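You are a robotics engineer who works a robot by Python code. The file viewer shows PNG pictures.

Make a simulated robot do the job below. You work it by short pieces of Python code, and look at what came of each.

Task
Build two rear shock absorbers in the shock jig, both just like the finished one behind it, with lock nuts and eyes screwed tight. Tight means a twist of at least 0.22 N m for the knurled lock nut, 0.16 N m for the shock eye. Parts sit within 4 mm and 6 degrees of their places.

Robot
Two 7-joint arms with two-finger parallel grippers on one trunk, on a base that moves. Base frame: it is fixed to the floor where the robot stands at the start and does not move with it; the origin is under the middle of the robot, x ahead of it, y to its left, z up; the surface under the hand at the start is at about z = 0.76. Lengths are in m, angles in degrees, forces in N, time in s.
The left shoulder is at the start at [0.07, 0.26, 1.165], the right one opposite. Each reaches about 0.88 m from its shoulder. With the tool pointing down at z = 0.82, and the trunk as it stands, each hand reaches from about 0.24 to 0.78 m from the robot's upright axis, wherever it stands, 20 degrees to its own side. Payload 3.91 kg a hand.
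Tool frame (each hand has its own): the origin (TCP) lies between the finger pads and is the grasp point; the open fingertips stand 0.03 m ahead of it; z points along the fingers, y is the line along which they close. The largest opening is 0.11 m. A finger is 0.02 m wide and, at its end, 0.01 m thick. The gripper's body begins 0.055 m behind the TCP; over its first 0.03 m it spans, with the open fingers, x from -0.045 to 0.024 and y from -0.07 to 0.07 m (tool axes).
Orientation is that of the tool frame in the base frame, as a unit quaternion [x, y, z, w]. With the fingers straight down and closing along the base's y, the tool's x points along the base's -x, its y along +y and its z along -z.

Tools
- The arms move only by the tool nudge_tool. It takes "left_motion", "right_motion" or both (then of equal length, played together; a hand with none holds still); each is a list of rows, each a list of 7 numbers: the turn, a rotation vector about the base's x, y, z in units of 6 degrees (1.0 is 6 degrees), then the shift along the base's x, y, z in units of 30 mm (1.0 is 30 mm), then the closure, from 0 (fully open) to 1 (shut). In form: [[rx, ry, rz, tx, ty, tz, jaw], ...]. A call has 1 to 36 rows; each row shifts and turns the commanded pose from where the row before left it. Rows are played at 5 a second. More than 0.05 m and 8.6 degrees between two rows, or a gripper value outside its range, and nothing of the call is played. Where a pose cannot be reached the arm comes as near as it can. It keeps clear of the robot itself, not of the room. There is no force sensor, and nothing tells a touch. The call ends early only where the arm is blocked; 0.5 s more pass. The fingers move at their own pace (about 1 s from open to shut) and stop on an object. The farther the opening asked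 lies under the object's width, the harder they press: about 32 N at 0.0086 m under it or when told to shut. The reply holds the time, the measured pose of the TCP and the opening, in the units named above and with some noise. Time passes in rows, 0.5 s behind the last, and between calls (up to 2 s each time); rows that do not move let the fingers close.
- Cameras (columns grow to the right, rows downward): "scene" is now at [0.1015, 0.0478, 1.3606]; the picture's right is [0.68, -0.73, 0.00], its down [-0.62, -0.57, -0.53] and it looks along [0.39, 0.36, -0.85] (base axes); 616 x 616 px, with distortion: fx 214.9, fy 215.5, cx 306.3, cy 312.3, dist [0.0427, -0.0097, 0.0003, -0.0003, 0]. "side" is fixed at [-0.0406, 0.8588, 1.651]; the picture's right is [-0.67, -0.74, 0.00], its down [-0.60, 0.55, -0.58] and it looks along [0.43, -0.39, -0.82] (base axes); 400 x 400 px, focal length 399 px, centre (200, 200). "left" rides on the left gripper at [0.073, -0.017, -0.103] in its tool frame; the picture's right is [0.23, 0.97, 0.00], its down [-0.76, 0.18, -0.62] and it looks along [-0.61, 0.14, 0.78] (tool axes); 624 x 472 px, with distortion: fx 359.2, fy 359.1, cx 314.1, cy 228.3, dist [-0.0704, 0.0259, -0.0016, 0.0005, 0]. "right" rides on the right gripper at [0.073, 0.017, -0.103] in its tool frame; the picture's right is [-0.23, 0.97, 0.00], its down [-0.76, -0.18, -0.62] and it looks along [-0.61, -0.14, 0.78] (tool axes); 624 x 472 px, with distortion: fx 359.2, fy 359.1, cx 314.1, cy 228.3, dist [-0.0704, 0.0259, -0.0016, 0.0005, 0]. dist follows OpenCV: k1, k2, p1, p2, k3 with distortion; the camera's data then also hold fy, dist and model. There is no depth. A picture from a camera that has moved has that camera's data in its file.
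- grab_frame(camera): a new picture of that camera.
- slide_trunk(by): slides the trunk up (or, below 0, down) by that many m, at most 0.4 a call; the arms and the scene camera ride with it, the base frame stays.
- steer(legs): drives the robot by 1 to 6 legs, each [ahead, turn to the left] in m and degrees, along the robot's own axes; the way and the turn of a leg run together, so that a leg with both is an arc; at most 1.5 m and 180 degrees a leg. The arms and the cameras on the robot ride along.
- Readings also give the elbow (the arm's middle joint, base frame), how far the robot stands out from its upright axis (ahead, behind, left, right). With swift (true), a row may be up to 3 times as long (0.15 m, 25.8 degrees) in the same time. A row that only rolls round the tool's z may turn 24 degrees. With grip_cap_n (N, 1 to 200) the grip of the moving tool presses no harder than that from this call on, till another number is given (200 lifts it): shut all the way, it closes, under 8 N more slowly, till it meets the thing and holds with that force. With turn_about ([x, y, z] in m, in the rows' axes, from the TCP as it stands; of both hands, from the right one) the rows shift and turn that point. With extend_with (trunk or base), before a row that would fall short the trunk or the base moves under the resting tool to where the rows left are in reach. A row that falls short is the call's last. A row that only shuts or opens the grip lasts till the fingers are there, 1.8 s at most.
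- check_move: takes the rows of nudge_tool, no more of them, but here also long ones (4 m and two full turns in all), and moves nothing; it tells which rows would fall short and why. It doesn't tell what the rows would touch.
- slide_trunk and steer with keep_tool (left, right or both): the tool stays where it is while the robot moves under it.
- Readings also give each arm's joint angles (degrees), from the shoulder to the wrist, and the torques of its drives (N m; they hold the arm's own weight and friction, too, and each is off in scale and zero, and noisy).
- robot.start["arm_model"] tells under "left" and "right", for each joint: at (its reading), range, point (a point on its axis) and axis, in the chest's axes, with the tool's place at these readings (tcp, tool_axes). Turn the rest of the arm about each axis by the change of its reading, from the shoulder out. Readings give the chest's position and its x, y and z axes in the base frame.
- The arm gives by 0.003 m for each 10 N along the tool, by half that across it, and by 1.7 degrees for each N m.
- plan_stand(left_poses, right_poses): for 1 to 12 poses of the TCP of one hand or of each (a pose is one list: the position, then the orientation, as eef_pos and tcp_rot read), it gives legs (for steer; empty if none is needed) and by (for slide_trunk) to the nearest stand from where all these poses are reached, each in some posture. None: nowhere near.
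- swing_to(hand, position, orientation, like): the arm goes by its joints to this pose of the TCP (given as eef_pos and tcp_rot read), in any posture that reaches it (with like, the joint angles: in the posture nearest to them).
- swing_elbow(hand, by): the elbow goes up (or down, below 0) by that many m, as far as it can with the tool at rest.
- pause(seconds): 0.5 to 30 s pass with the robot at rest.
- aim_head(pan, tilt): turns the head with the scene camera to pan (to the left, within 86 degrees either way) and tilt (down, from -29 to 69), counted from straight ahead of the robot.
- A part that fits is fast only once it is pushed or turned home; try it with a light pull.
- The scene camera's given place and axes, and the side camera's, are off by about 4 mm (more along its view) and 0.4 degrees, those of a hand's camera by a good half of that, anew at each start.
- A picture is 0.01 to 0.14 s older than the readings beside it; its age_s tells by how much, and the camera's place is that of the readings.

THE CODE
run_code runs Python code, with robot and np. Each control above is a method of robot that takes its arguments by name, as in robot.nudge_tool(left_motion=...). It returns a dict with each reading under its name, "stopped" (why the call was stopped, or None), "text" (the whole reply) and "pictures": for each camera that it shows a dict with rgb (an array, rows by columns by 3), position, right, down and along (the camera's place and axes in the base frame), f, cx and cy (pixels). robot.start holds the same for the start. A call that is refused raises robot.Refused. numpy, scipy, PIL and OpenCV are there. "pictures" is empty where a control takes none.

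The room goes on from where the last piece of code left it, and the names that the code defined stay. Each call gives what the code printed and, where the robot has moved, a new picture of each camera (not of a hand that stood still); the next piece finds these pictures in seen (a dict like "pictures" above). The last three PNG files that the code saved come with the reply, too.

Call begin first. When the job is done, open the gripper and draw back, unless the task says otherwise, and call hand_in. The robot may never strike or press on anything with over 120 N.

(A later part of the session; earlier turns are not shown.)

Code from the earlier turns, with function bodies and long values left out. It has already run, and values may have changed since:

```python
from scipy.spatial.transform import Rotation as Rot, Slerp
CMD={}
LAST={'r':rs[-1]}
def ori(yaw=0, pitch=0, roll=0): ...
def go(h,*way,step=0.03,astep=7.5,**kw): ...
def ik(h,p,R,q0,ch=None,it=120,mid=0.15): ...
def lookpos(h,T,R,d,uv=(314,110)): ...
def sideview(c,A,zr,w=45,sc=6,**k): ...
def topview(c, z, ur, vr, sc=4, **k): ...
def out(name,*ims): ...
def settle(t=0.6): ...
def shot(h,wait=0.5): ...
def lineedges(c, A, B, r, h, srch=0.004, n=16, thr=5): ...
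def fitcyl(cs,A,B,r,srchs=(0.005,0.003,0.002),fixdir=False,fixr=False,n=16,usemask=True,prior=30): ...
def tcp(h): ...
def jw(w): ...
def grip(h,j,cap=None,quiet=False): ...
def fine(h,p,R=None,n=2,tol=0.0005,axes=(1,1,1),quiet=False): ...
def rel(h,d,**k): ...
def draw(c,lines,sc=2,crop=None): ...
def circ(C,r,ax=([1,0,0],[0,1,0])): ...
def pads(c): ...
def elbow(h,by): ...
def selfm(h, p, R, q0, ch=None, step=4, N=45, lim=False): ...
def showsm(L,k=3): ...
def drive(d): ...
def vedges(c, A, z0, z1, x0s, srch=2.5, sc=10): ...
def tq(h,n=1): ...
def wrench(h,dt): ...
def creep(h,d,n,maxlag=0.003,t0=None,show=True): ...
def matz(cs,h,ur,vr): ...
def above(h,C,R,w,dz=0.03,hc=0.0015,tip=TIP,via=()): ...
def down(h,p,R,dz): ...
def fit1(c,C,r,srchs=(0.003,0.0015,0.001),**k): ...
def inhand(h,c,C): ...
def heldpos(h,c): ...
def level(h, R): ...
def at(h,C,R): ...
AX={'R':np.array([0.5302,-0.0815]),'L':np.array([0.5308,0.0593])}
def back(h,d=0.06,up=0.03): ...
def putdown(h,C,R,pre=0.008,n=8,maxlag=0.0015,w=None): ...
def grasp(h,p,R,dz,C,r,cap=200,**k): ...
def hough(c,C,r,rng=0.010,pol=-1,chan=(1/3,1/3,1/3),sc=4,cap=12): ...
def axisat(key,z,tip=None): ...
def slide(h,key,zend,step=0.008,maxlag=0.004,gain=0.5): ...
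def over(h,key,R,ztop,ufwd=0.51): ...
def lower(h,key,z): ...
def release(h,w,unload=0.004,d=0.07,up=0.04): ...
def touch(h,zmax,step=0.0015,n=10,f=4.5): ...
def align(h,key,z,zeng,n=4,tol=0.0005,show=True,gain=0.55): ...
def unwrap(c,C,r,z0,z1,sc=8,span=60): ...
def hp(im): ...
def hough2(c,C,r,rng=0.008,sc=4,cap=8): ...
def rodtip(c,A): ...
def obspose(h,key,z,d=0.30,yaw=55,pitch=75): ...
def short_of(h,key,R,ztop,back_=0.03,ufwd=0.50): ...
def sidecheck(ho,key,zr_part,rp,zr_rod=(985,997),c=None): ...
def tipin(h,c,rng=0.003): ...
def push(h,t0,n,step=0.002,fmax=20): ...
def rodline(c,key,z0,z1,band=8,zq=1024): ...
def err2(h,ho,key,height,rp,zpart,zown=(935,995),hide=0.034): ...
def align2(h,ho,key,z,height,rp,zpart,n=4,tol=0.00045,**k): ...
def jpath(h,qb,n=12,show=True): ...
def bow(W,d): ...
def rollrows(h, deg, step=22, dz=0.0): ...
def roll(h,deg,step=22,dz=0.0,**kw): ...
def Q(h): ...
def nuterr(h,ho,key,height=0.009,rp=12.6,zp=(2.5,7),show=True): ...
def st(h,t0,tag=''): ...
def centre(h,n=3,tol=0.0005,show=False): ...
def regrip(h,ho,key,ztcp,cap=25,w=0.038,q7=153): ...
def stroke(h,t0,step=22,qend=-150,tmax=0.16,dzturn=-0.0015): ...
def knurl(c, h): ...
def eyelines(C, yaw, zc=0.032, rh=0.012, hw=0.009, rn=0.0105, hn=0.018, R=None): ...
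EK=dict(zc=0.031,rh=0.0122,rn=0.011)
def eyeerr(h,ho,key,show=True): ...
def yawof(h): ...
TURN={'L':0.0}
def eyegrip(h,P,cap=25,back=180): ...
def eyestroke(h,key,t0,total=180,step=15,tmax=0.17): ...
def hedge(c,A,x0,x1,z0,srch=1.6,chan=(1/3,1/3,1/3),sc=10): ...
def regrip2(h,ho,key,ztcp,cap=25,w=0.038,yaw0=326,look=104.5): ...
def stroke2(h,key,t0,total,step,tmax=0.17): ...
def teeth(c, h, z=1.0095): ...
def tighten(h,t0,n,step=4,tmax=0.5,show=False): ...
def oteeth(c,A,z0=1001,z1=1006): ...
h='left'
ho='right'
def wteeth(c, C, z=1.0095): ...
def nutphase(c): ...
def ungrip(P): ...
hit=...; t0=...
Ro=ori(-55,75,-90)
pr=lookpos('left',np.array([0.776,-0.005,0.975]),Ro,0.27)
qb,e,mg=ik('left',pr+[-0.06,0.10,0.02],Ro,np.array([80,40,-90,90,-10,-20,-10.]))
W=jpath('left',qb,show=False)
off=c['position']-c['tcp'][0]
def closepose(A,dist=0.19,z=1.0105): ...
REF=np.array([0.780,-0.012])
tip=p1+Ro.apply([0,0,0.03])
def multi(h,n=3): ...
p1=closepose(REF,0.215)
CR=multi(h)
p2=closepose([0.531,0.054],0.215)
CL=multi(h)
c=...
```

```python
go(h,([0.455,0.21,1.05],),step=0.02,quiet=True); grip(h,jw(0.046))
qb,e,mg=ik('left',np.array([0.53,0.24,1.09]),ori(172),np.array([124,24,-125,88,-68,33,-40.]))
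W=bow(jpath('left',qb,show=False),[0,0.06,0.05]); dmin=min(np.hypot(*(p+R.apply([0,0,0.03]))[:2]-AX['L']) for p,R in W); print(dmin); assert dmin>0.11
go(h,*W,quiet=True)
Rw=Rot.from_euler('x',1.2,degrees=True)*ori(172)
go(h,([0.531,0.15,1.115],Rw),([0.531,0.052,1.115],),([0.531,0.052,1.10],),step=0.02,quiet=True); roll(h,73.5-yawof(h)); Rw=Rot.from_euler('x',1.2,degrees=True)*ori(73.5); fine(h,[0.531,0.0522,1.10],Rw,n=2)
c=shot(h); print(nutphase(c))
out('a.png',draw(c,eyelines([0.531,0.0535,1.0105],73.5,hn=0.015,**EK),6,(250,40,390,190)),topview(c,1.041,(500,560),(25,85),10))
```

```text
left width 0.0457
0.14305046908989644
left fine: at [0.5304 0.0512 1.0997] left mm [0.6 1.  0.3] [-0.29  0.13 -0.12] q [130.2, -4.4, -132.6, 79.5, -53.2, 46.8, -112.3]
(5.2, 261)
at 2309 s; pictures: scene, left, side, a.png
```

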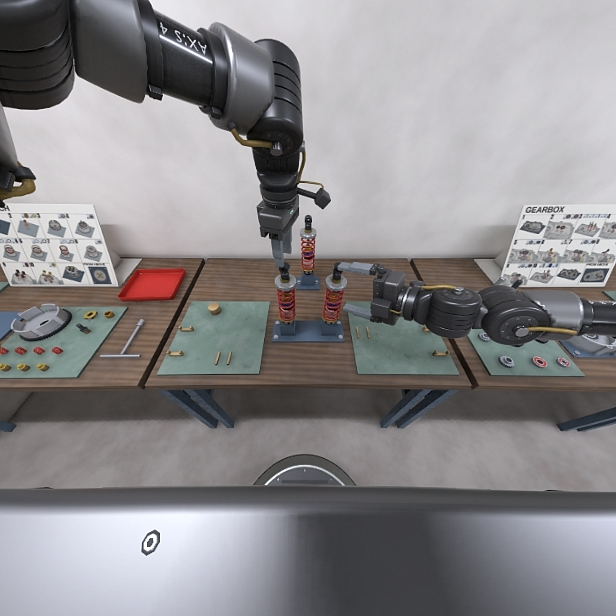

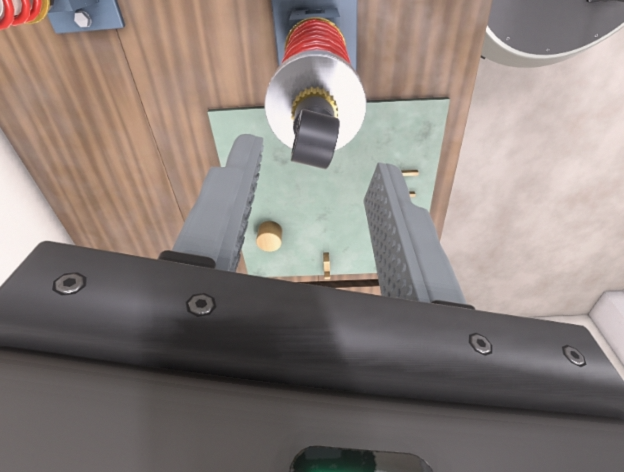

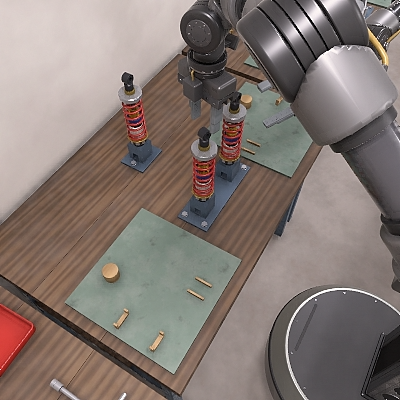

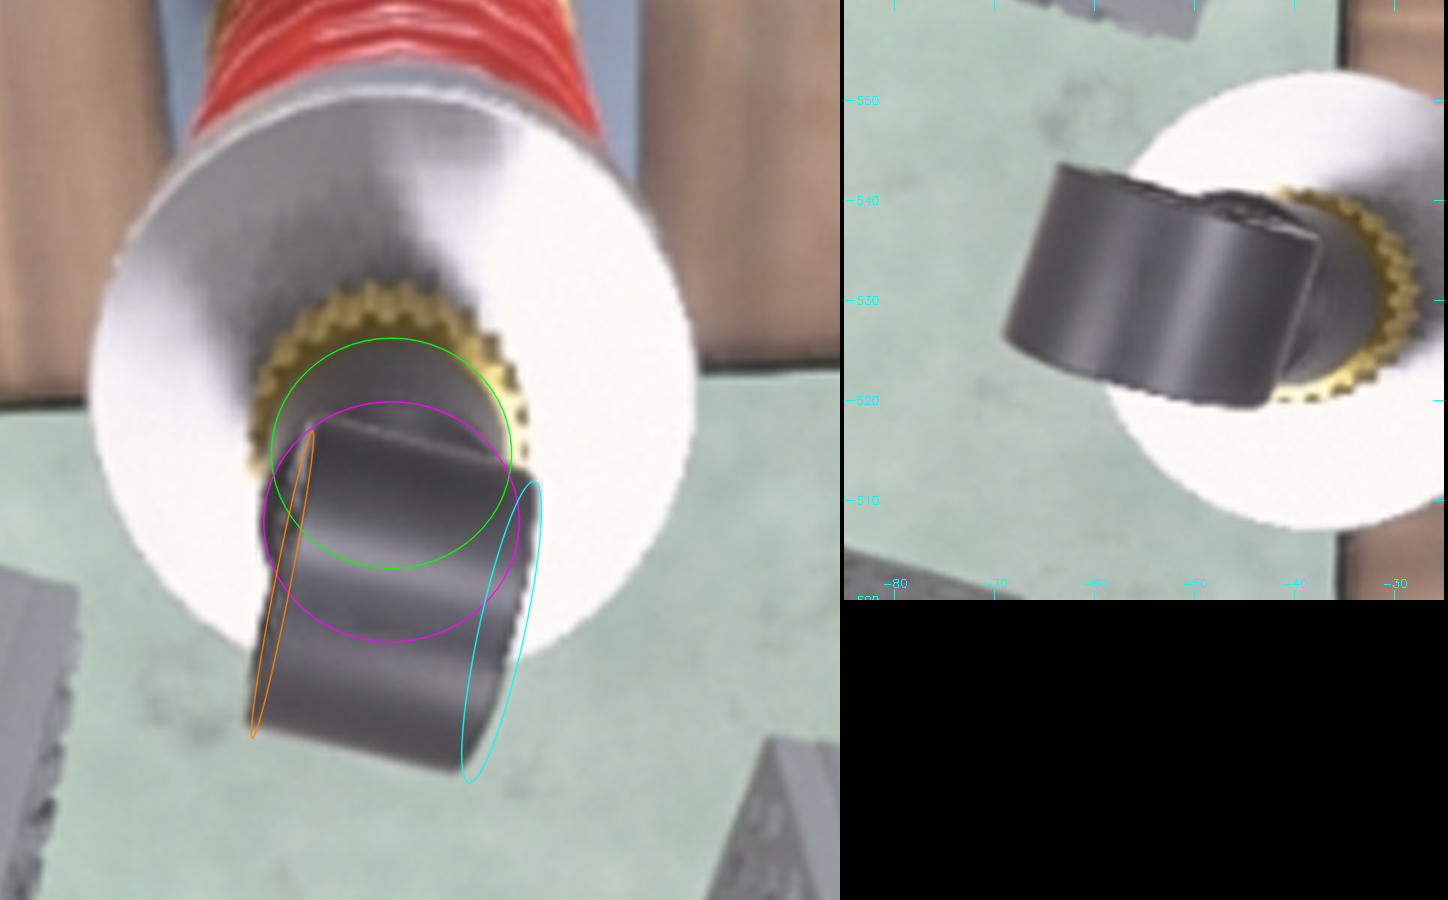

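```python
rel(h,[0.0003,0.0005,-0.033],step=0.008,quiet=True); fine(h,[0.5312,0.0527,1.0637],Rw,n=2)
t0=tq(h,3); grip(h,1.0,cap=25); UN=0; L=[]
for i in range(10):
    roll(h,3); UN+=3; L.append(round(float(LAST['r'][h+'_joint torques'][6]-t0[6]),2)); assert abs(L[-1])<0.65
for i in range(3):
    roll(h,50,step=15,dz=0.0002); UN+=50; L.append(round(float(LAST['r'][h+'_joint torques'][6]-t0[6]),2)); assert abs(L[-1])<0.25
print(UN,L)
for k in range(7):
    grip(h,jw(0.046),quiet=True); roll(h,-180)
    t0=ungrip([0.5312,0.0530,1.0632+UN/360*0.00125]); L=[]
    for i in range(3):
        roll(h,60,step=15,dz=0.00021); UN+=60; L.append(round(float(LAST['r'][h+'_joint torques'][6]-t0[6]),2))
        assert abs(L[-1])<0.3
    print(UN,L)
roll(h,75,step=12,dz=0.0003); st(h,t0,'yaw %.0f'%yawof(h)); t1=tq(h,3)
for i in range(4):
    rel(h,[0,0,0.001],quiet=True); st(h,t1,i)
out('a.png',sideview(shot(ho,0),AX['L'],(985,1065),25,7))
```

```text
left fine: at [0.5318 0.0517 1.0642] left mm [-0.6  1.  -0.5] [ 0.07 -0.11  0.11] q [124.9, -2.8, -129.0, 80.1, -56.7, 41.0, -113.7]
left width 0.0181
180 [0.37, 0.1, 0.26, 0.14, 0.2, 0.16, 0.13, 0.08, 0.11, 0.02, -0.07, -0.08, -0.07]
gripped p [0.5315 0.0543 1.0634] lag [ 1.5 -0.9 -0.1] er [-0.29  0.52  0.84] q7 -112.8 T7 0.007 F [-0.6 -0.1 -0.2] w 0.0181
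360 [0.11, 0.03, 0.04]
gripped p [0.5307 0.052  1.0644] lag [ 0.6  0.1 -0.4] er [-0.12  0.51  0.75] q7 -111.5 T7 0.033 F [0.7 0.2 2. ] w 0.0181
540 [0.04, -0.03, 0.06]
gripped p [0.5317 0.0529 1.0643] lag [ 0.4 -0.1 -1.1] er [-0.07  0.5   0.69] q7 -112.2 T7 -0.037 F [-5.5  3.7 -1.7] w 0.018
720 [0.0, -0.04, 0.04]
gripped p [0.5314 0.0531 1.0659] lag [ 0.7 -0.3 -2. ] er [-0.3   0.69  0.83] q7 -111.1 T7 0.037 F [ 3.1 -0.7  0.5] w 0.018
900 [-0.04, 0.01, 0.14]
gripped p [0.5299 0.052  1.0656] lag [ 2.4  1.  -1.9] er [-0.02  0.48  0.76] q7 -111.8 T7 0.117 F [ 3.8 -1.4 -2. ] w 0.0179
1080 [0.05, -0.05, 0.02]
gripped p [0.5309 0.0534 1.066 ] lag [ 1.   1.  -2.1] er [-0.1   0.51  0.72] q7 -112.3 T7 0.003 F [ 1.5 -0.3 -0.4] w 0.0178
1260 [0.03, -0.02, 0.06]
gripped p [0.5319 0.0517 1.0674] lag [ 0.7  0.9 -3.6] er [0.08 0.34 0.7 ] q7 -111.8 T7 0.110 F [ 2.6 -1.7  1.3] w 0.0182
1440 [0.08, 0.04, 0.08]
yaw 329 p [0.5316 0.0524 1.0685] lag [ 1.1  0.3 -3.8] er [ 0.59 -0.09  0.76] q7 133.6 T7 -0.050 F [ 8.9 -0.8 -0. ] w 0.0182
0 p [0.5317 0.0525 1.0689] lag [ 1.   0.1 -3.2] er [ 0.64 -0.08  0.97] q7 133.3 T7 0.087 F [-0.5  0.8 -3.1] w 0.0182
1 p [0.5305 0.0528 1.0712] lag [ 2.2 -0.1 -4.5] er [ 0.63 -0.03  1.05] q7 133.4 T7 0.107 F [ 3.5 -1.7 -0.9] w 0.0182
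2 p [0.5312 0.0528 1.0711] lag [ 1.4 -0.2 -3.4] er [ 0.66 -0.1   0.97] q7 133.3 T7 0.027 F [ 0.3  0.3 -2. ] w 0.0182
3 p [0.5312 0.0535 1.0732] lag [ 1.5 -0.9 -4.5] er [ 0.66 -0.16  0.97] q7 133.2 T7 0.107 F [ 3.2 -2.2 -1.1] w 0.0182
at 2410 s; pictures: scene, left, side, a.png
```

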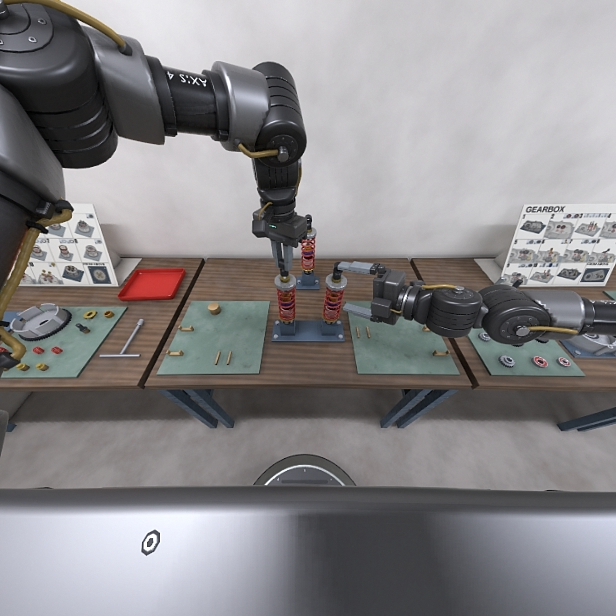

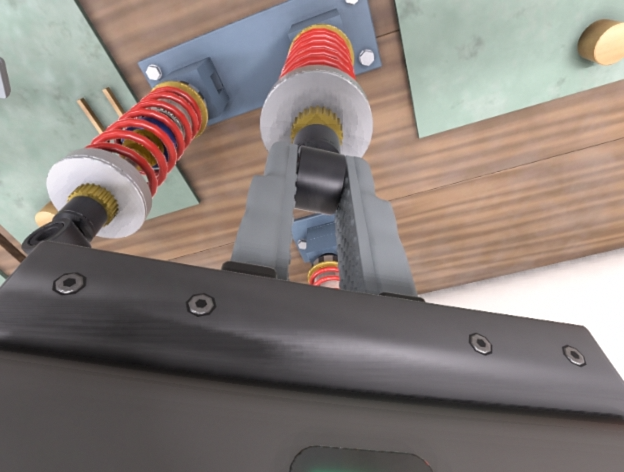

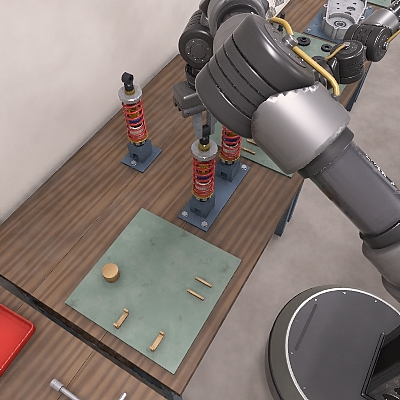

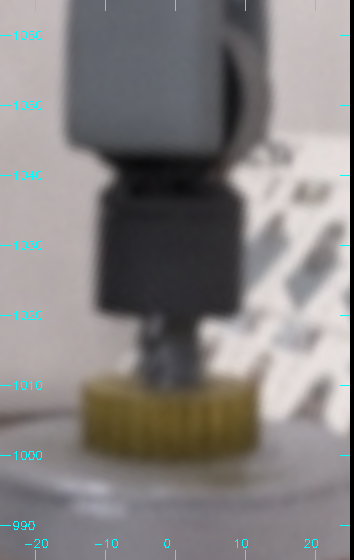

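```python
roll(h,279-yawof(h)); c=shot(h); ph=nutphase(c); play_=(ph[0]-5.4+4)%15-4; print(ph,play_)
S=272.5+float(np.clip(play_,0,6)); roll(h,S-yawof(h)); print('start',yawof(h))
t0=tq(h,3); push(h,t0,12,step=0.001,fmax=4.0)
TURN['L3']=0
for i in range(4):
    roll(h,-45,step=15,dz=-0.0002); TURN['L3']+=45; T7,F,p,er=st(h,t0,i)
    assert abs(T7)<0.3
ims=[sideview(shot(ho,0),AX['L'],(985,1065),20,7)]
rel(h,[0,0,0.0015],quiet=True)
for k in range(6):
    t0=eyegrip(h,[0.5311,0.0530,1.0682-TURN['L3']/360*0.00125])
    hit=stroke2(h,'L3',t0,180,30 if k<4 else 20)
    if k%2: ims.append(sideview(shot(ho,0),AX['L'],(985,1065),20,7))
    if hit: break
out('a.png',*ims)
```

```text
(-6.0, 104) 3.5999999999999996
start 276.1003367463517
part [0.5309 0.0539 1.0168] lag -2.3 F [-1.   0.3  0.5] 0.0182
part [0.5313 0.0527 1.0173] lag -3.8 F [ 1.  -0.3  1.2] 0.0182
part [0.5308 0.0531 1.0164] lag -3.9 F [ 1.2 -0.8  0.9] 0.0182
part [0.5313 0.0527 1.0163] lag -4.8 F [ 4.9 -1.6  1.7] 0.0182
part [0.5321 0.0538 1.0164] lag -5.9 F [-3.3  1.8  4. ] 0.0179
0 p [0.5316 0.0527 1.0677] lag [ 1.  -0.  -4.2] er [-0.38 -0.24  0.93] q7 43.9 T7 -0.010 F [ 0.5 -1.   4.5] w 0.0177
1 p [0.5319 0.0533 1.0682] lag [ 0.8 -0.7 -4.9] er [-0.57 -0.27  1.09] q7 -2.1 T7 -0.030 F [-1.4 -1.6  5.3] w 0.0177
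2 p [0.5319 0.052  1.0682] lag [ 0.8  0.6 -5.2] er [-0.91  0.12  0.66] q7 -46.0 T7 0.050 F [ 2.4 -1.1  7.7] w 0.0177
3 p [0.5301 0.0531 1.0685] lag [ 2.6 -0.4 -5.7] er [-0.53  0.62  1.01] q7 -90.9 T7 0.100 F [-1.4  0.6  5.1] w 0.0177
gripped p [0.5304 0.0539 1.0668] lag [ 1.5 -0.6 -3.1] er [ 0.07 -0.22  0.79] q7 80.9 T7 0.087 F [ 3.9 -1.8  1.1] w 0.0181
[0.0, -0.02, 0.05, -0.09, -0.06, -0.02]
end 360 p [0.5307 0.0537 1.0662] lag [ 1.1 -0.5 -3.2] er [-0.61  0.59  1.08] q7 -91.6 T7 0.017 F [-7.6  2.  -6.9] w 0.0178
gripped p [0.5322 0.0528 1.0665] lag [ 1.4  0.9 -3.5] er [-0.02 -0.09  0.69] q7 80.7 T7 0.090 F [ 5.8 -1.8  0.7] w 0.0179
[-0.03, 0.04, 0.05, 0.03, 0.03, 0.06]
end 540 p [0.5334 0.0541 1.0662] lag [ 0.2 -0.3 -3.8] er [-0.45  0.3   1.17] q7 -92.5 T7 -0.060 F [-7.1  2.  -3.6] w 0.018
gripped p [0.532  0.0523 1.0666] lag [ 0.6  0.5 -4.8] er [-0.04 -0.32  1.04] q7 80.1 T7 0.043 F [ 4.8 -1.9  0.2] w 0.0181
[-0.04, 0.04, 0.04, 0.11, -0.04, 0.03]
end 720 p [0.5315 0.0534 1.0662] lag [ 1.2 -0.6 -5.1] er [-0.53  0.4   1.03] q7 -91.2 T7 -0.027 F [-7.1  2.7 -4.1] w 0.0176
gripped p [0.5313 0.0526 1.0657] lag [ 1.5 -0.1 -6.2] er [ 0.14 -0.23  1.  ] q7 80.9 T7 0.023 F [0.7 0.4 0.4] w 0.0179
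[0.04, -0.06, -0.02, 0.02, -0.17, -0.13]
end 900 p [0.5315 0.0524 1.0652] lag [ 1.3 -0.  -6.3] er [-0.47  0.45  0.92] q7 -91.5 T7 0.133 F [-6.   1.4  1. ] w 0.0178
gripped p [0.5308 0.0535 1.0651] lag [ 0.7 -0.2 -6.5] er [-0.01 -0.23  1.16] q7 80.4 T7 0.110 F [ 5.8 -2.7  0.8] w 0.0182
[-0.04, 0.05, -0.03, -0.01, -0.08, -0.04, -0.05, 0.02, -0.05]
end 1080 p [0.5313 0.0533 1.0648] lag [ 0.2 -0.1 -6.8] er [-0.35  0.62  1.01] q7 -90.5 T7 0.050 F [-2.6 -0.6  1.2] w 0.0179
gripped p [0.5312 0.0532 1.0631] lag [ 0.7  0.9 -5.9] er [0.   0.04 1.01] q7 81.0 T7 0.030 F [ 0.4  0.8 -2.2] w 0.018
[0.03, -0.04, 0.05, 0.03, 0.02, -0.04, 0.07, 0.04, 0.03]
end 1260 p [0.5305 0.0546 1.0634] lag [ 1.5 -0.5 -6.8] er [-0.22  0.6   1.29] q7 -90.7 T7 -0.030 F [-10.4   1.4  -4.1] w 0.0179
at 2510 s; pictures: scene, left, side, a.png
```

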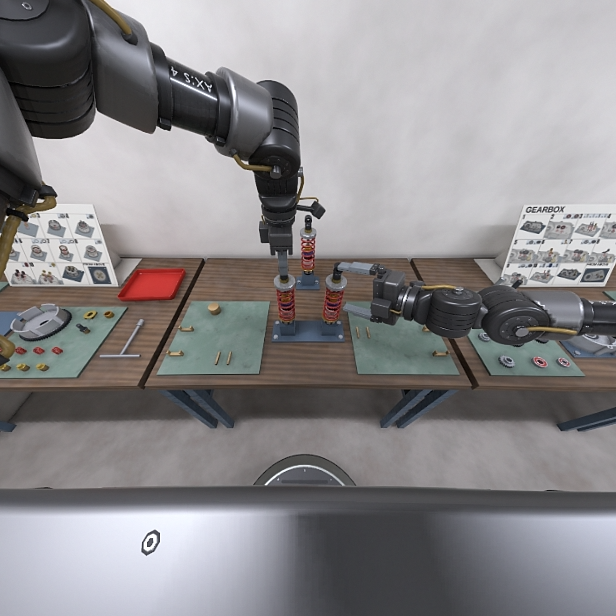

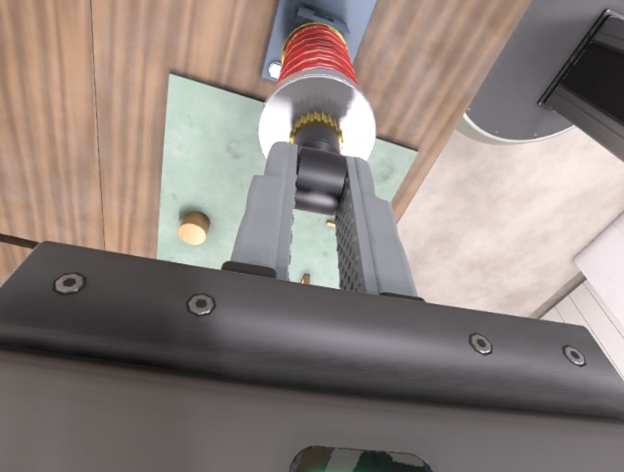

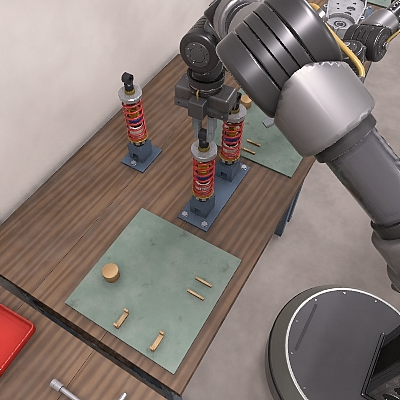

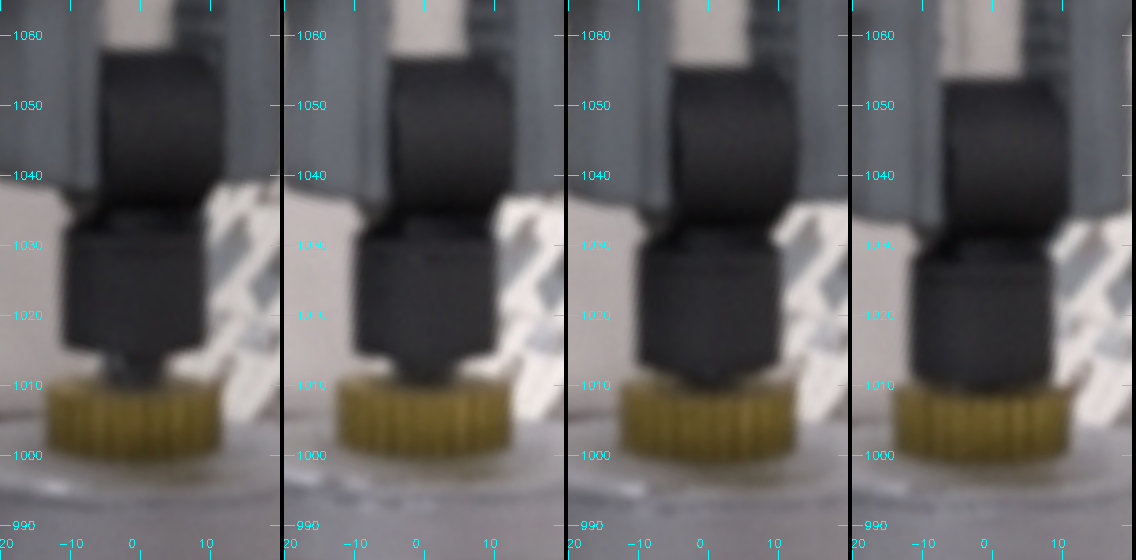

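```python
t0=eyegrip(h,[0.5311,0.0530,1.0638],cap=200); 
hit=stroke2(h,'L3',t0,120,10)
if not hit: hit=stroke2(h,'L3',t0,105,3,tmax=0.25)
TT=[]
for k in range(4): settle(0.5); TT.append(float(LAST['r'][h+'_joint torques'][6]-t0[6]))
print('rest',np.round(TT,2),yawof(h))
```

```text
gripped p [0.5317 0.0526 1.0652] lag [ 0.3 -0.5 -8.3] er [-0.1  -0.33  1.22] q7 80.0 T7 -0.017 F [ 2.7 -1.   0.4] w 0.0182
[0.07, 0.01, 0.02, -0.09, -0.01, 0.05, 0.02, -0.1, -0.09, 0.12, 0.02, -0.03]
end 1380 p [0.5295 0.0529 1.0642] lag [ 2.5 -0.8 -7.7] er [-0.77  0.36  1.29] q7 -31.4 T7 0.033 F [-6.7  1.8  3.5] w 0.0182
[0.02, -0.05, 0.01, 0.05, 0.07, 0.11, -0.06, -0.13, -0.1, -0.02, -0.06, 0.07, 0.07, 0.11, -0.0, 0.23, 0.24, 0.31]
torque! turned 1434 yaw 102 p [0.5306 0.0533 1.0647] lag [ 1.4 -1.1 -8.4] er [-0.61  0.62  0.88] q7 -84.8 T7 -0.307 F [-6.  -0.1  1. ] w 0.0182
rest [-0.24 -0.27 -0.18 -0.22] 102.09958837676947
at 2536 s; pictures: scene, left, side
```

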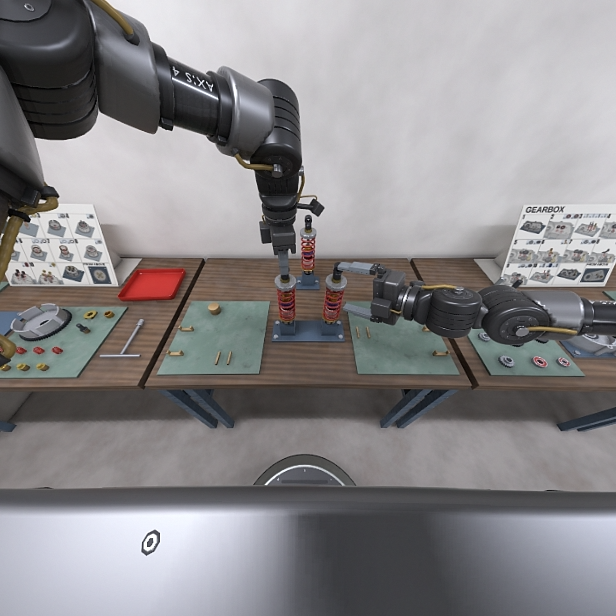

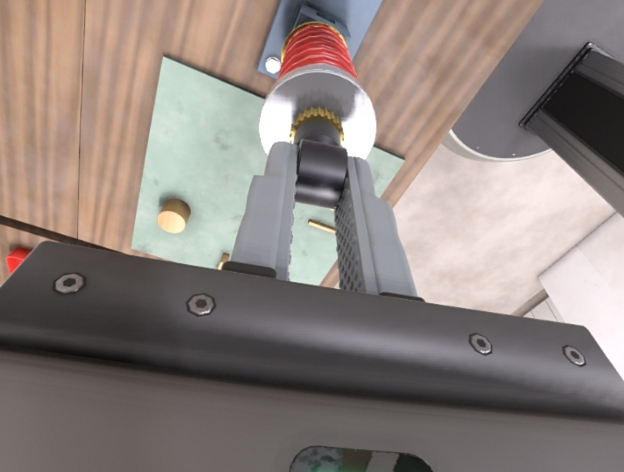

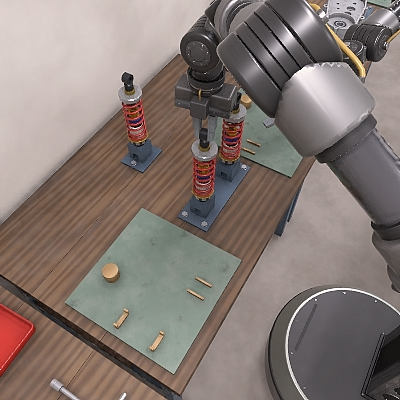

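```python
h='left'
print(yawof(h), tcp(h)[0])
for i in range(5):
    roll(h,-2)
    tqv=-(LAST['r']['left_joint torques'][6]-t0[6])
    print(i, round(yawof(h),1), round(tqv,3), np.round(tcp(h)[0],4), LAST['r'].get('stopped'))
    if tqv>0.47 or yawof(h)<92.5: break
```

```text
102.09958837676947 [0.5305 0.0535 1.0647]
0 100.1 0.337 [0.5309 0.0535 1.0651] None
1 98.1 0.367 [0.5315 0.0536 1.0643] None
2 96.1 0.327 [0.531  0.0541 1.0645] None
3 94.1 0.417 [0.5312 0.0534 1.0646] None
4 92.1 0.377 [0.5317 0.0534 1.0645] None
at 2538 s; pictures: scene, left, side
```

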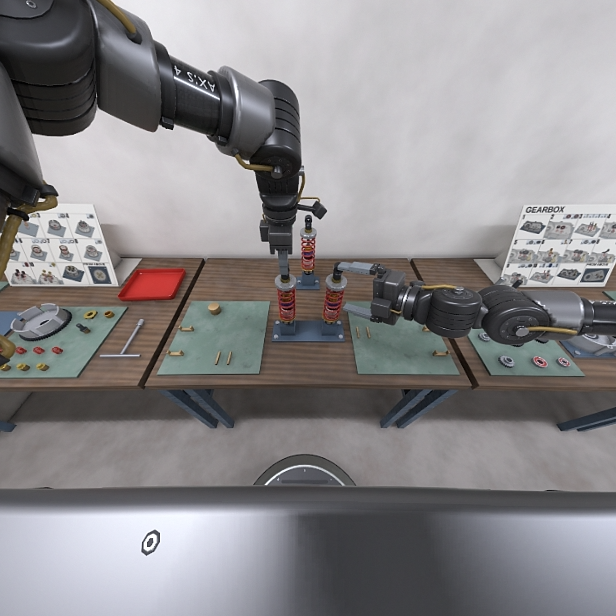

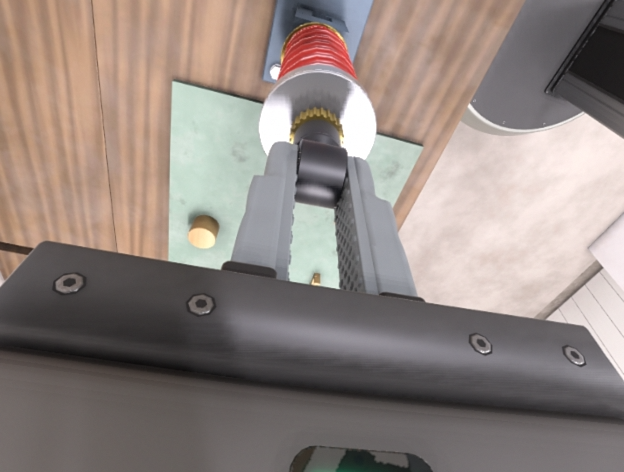

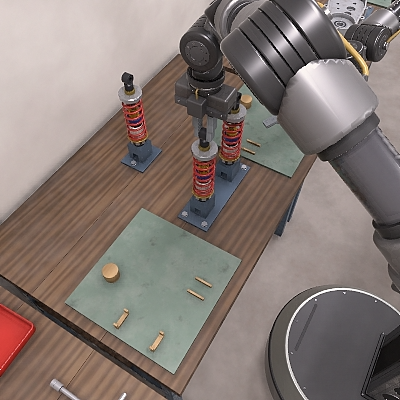

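```python
roll(h,-2)
print(round(yawof(h),1), round(-(LAST['r']['left_joint torques'][6]-t0[6]),3))
vals=[]
for i in range(4):
    r=robot.pause(seconds=0.5)
    vals.append(-(r['left_joint torques'][6]-t0[6]))
print(np.round(vals,3), np.mean(vals))
print({k:v for k,v in r.items() if k.startswith('left') })
```

```text
90.1 0.407
[0.457 0.407 0.437 0.387] 0.42166666666666663
{'left_eef_pos': [0.3949, 0.4527, 1.0646], 'left_tcp_rot': [0.8, -0.6, -0.012, -0.006], 'left_grip_width': 0.0182, 'left_joint angles': [126.7, -3.9, -132.5, 81.0, -52.1, 42.7, -95.2], 'left_joint torques': [21.37, 2.85, 5.84, -5.04, 1.24, -0.06, -0.45], 'left_elbow': [0.1702, 0.5517, 1.4002]}
at 2541 s; pictures: scene, side
```

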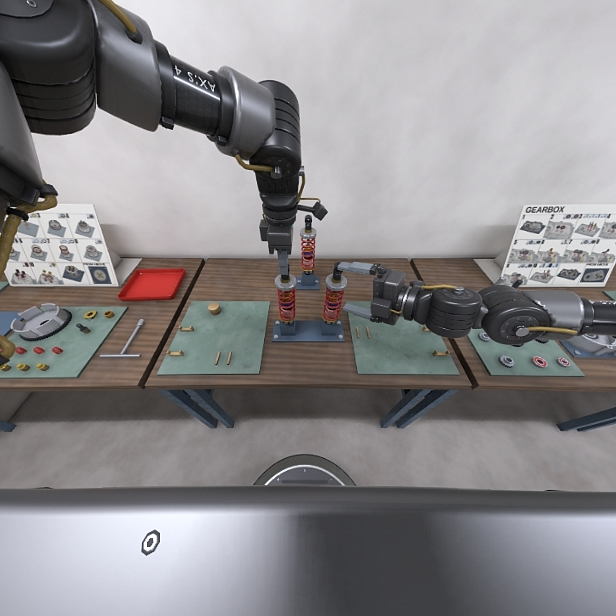

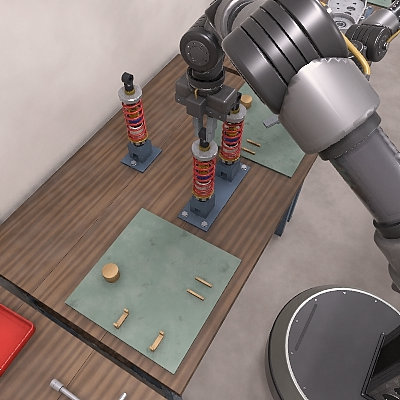

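```python
grip(h,jw(0.046)); CMD[h][0]=tcp(h)[0].copy()
r=robot.pause(seconds=0.5)
print('torque after release', -(r['left_joint torques'][6]-t0[6]))
rel(h,[0,0,0.05],step=0.01)
c=shot(h); c2=shot('right')
a=topview(c,1.041,(500,560),(25,85),10)
b=sideview(c2,AX['L'],(985,1065),25,8)
out('a.png',a,b)
print(tcp(h))
```

```text
left width 0.046
torque after release -0.023333333333333338
left p [0.5295 0.0511 1.1142] err mm [-1.8 -1.   0.7] rot err [ 0.1 -0.6 -1.2] w 0.046 q [131.5, -4.2, -132.4, 78.8, -53.7, 48.9, -98.0]
(array([0.5303, 0.0516, 1.1136]), Rotation.from_matrix(array([[-0.0191, -0.9998, -0.0021],
                            [-0.9997,  0.0191,  0.0148],
                            [-0.0147,  0.0024, -0.9999]])))
at 2545 s; pictures: scene, left, side, a.png
```

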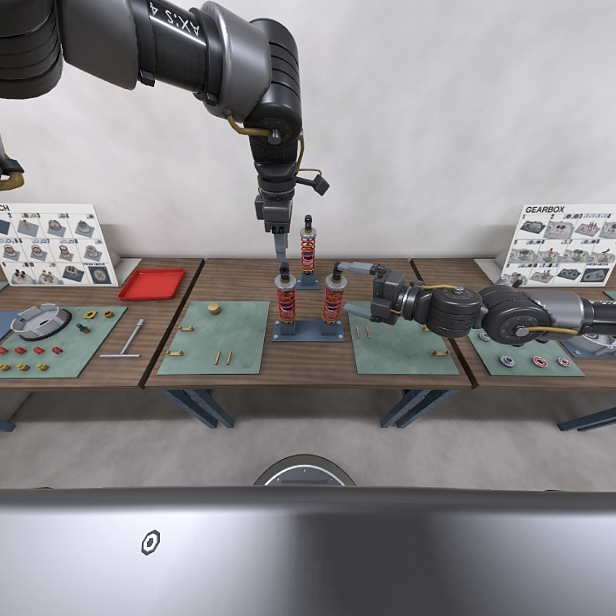

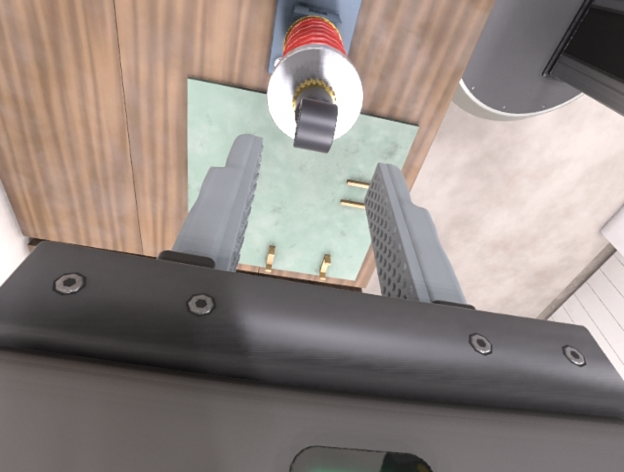

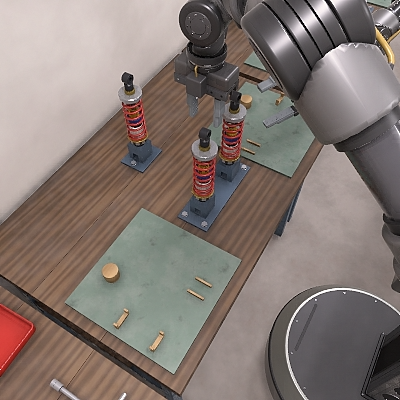

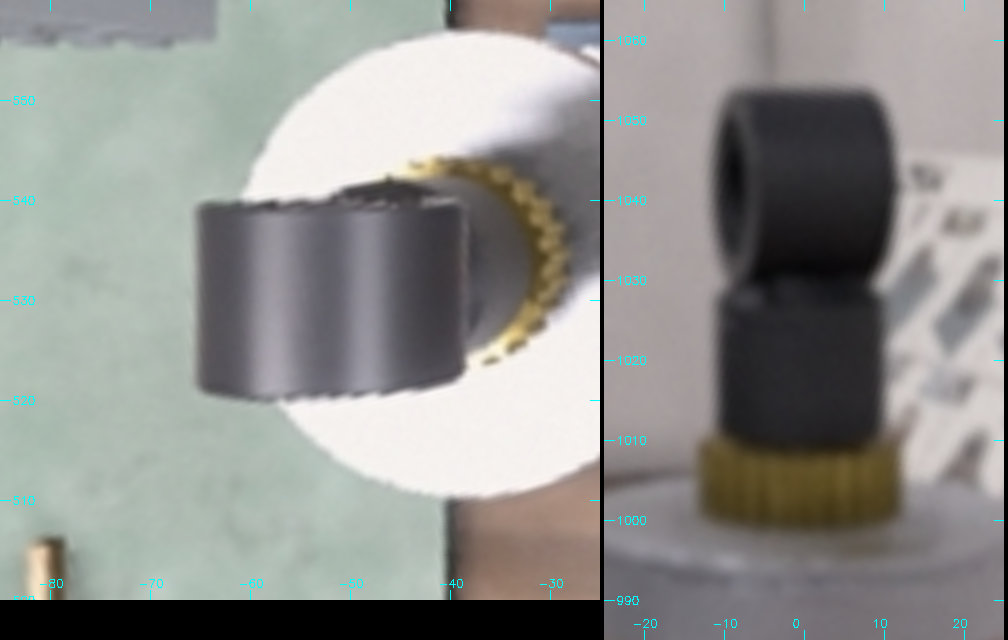

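```python
rel('left',[0,0,0.015],step=0.01)
go('left',([0.53,0.06,1.13],ori(165.5)),([0.54,0.25,1.10],))
rel('right',[0,-0.12,0.02],step=0.02)
grip('left',0.0); grip('right',0.0)
print(tcp('left')[0],tcp('right')[0])
```

```text
left p [0.5312 0.053  1.1287] err mm [-0.   0.8  0.2] rot err [ 0.1 -0.5 -1.2] w 0.046 q [132.8, -4.8, -133.1, 77.1, -54.2, 51.4, -99.3]
left p [0.5407 0.2495 1.0993] err mm [ 0.7 -0.5 -0.7] rot err [ 0.8  0.  -1.2] w 0.046 q [127.8, 21.2, -128.5, 86.5, -70.3, 35.7, -45.9]
right p [ 0.4479 -0.234   1.0625] err mm [-0.3 -2.7  0.8] rot err [ 0.4 -0.1  0.3] w 0.1096 q [87.9, 75.8, -103.5, 130.5, -3.2, -0.8, -10.4]
left width 0.1096
right width 0.1096
[0.5408 0.2488 1.0987] [ 0.4478 -0.2345  1.0627]
at 2553 s; pictures: scene, right, left, side
```

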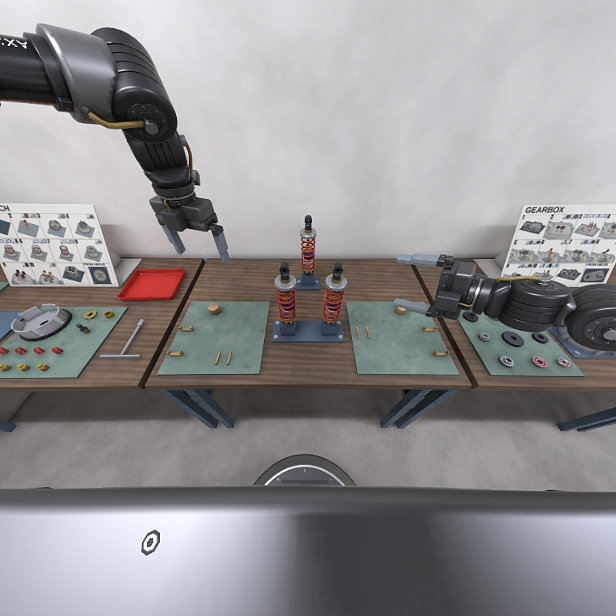

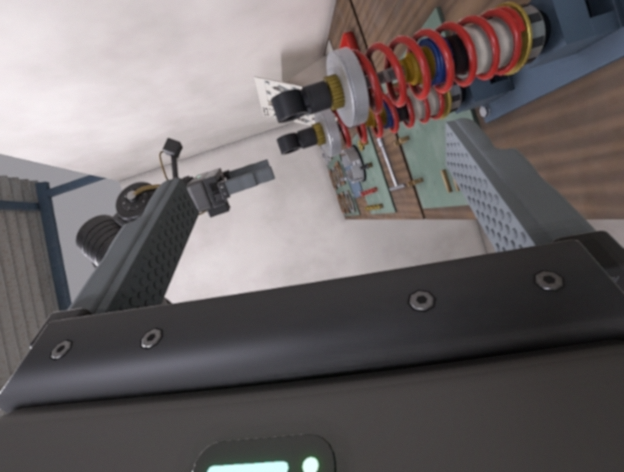

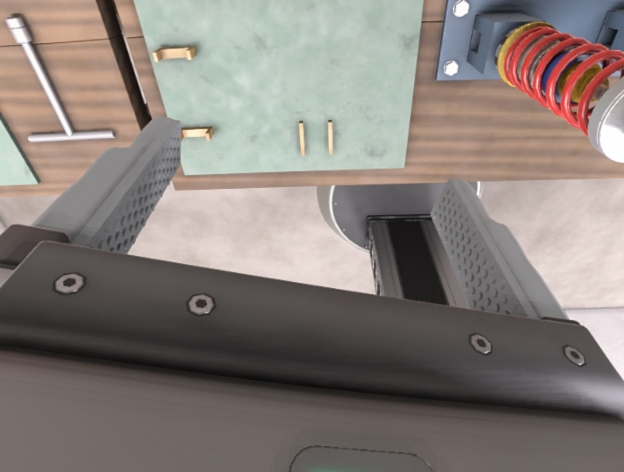

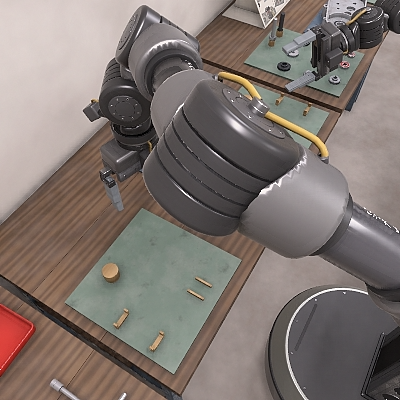

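```python
robot.pause(seconds=3)
p=robot.grab_frame(camera='scene')['pictures']['scene']['rgb']
from PIL import Image
im=Image.fromarray(p[200:355,255:365]).resize((110*7,155*7),Image.LANCZOS); im.save('a.png')
```

```text
at 2556 s; pictures: scene, side, a.png
```

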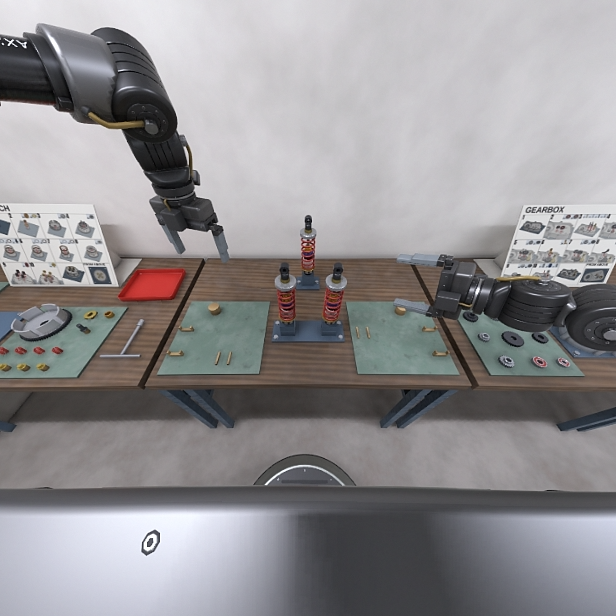

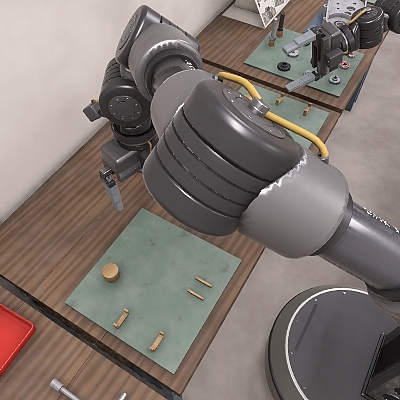

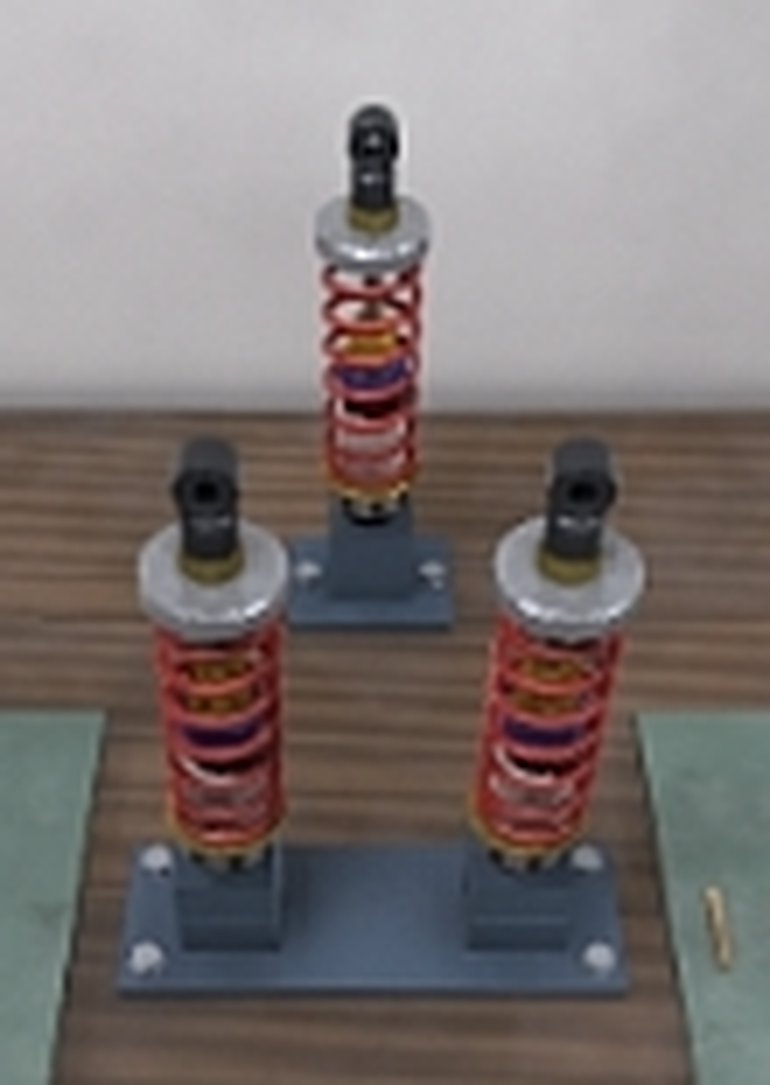

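Request:
hand_in()

```text
Handed in.
```

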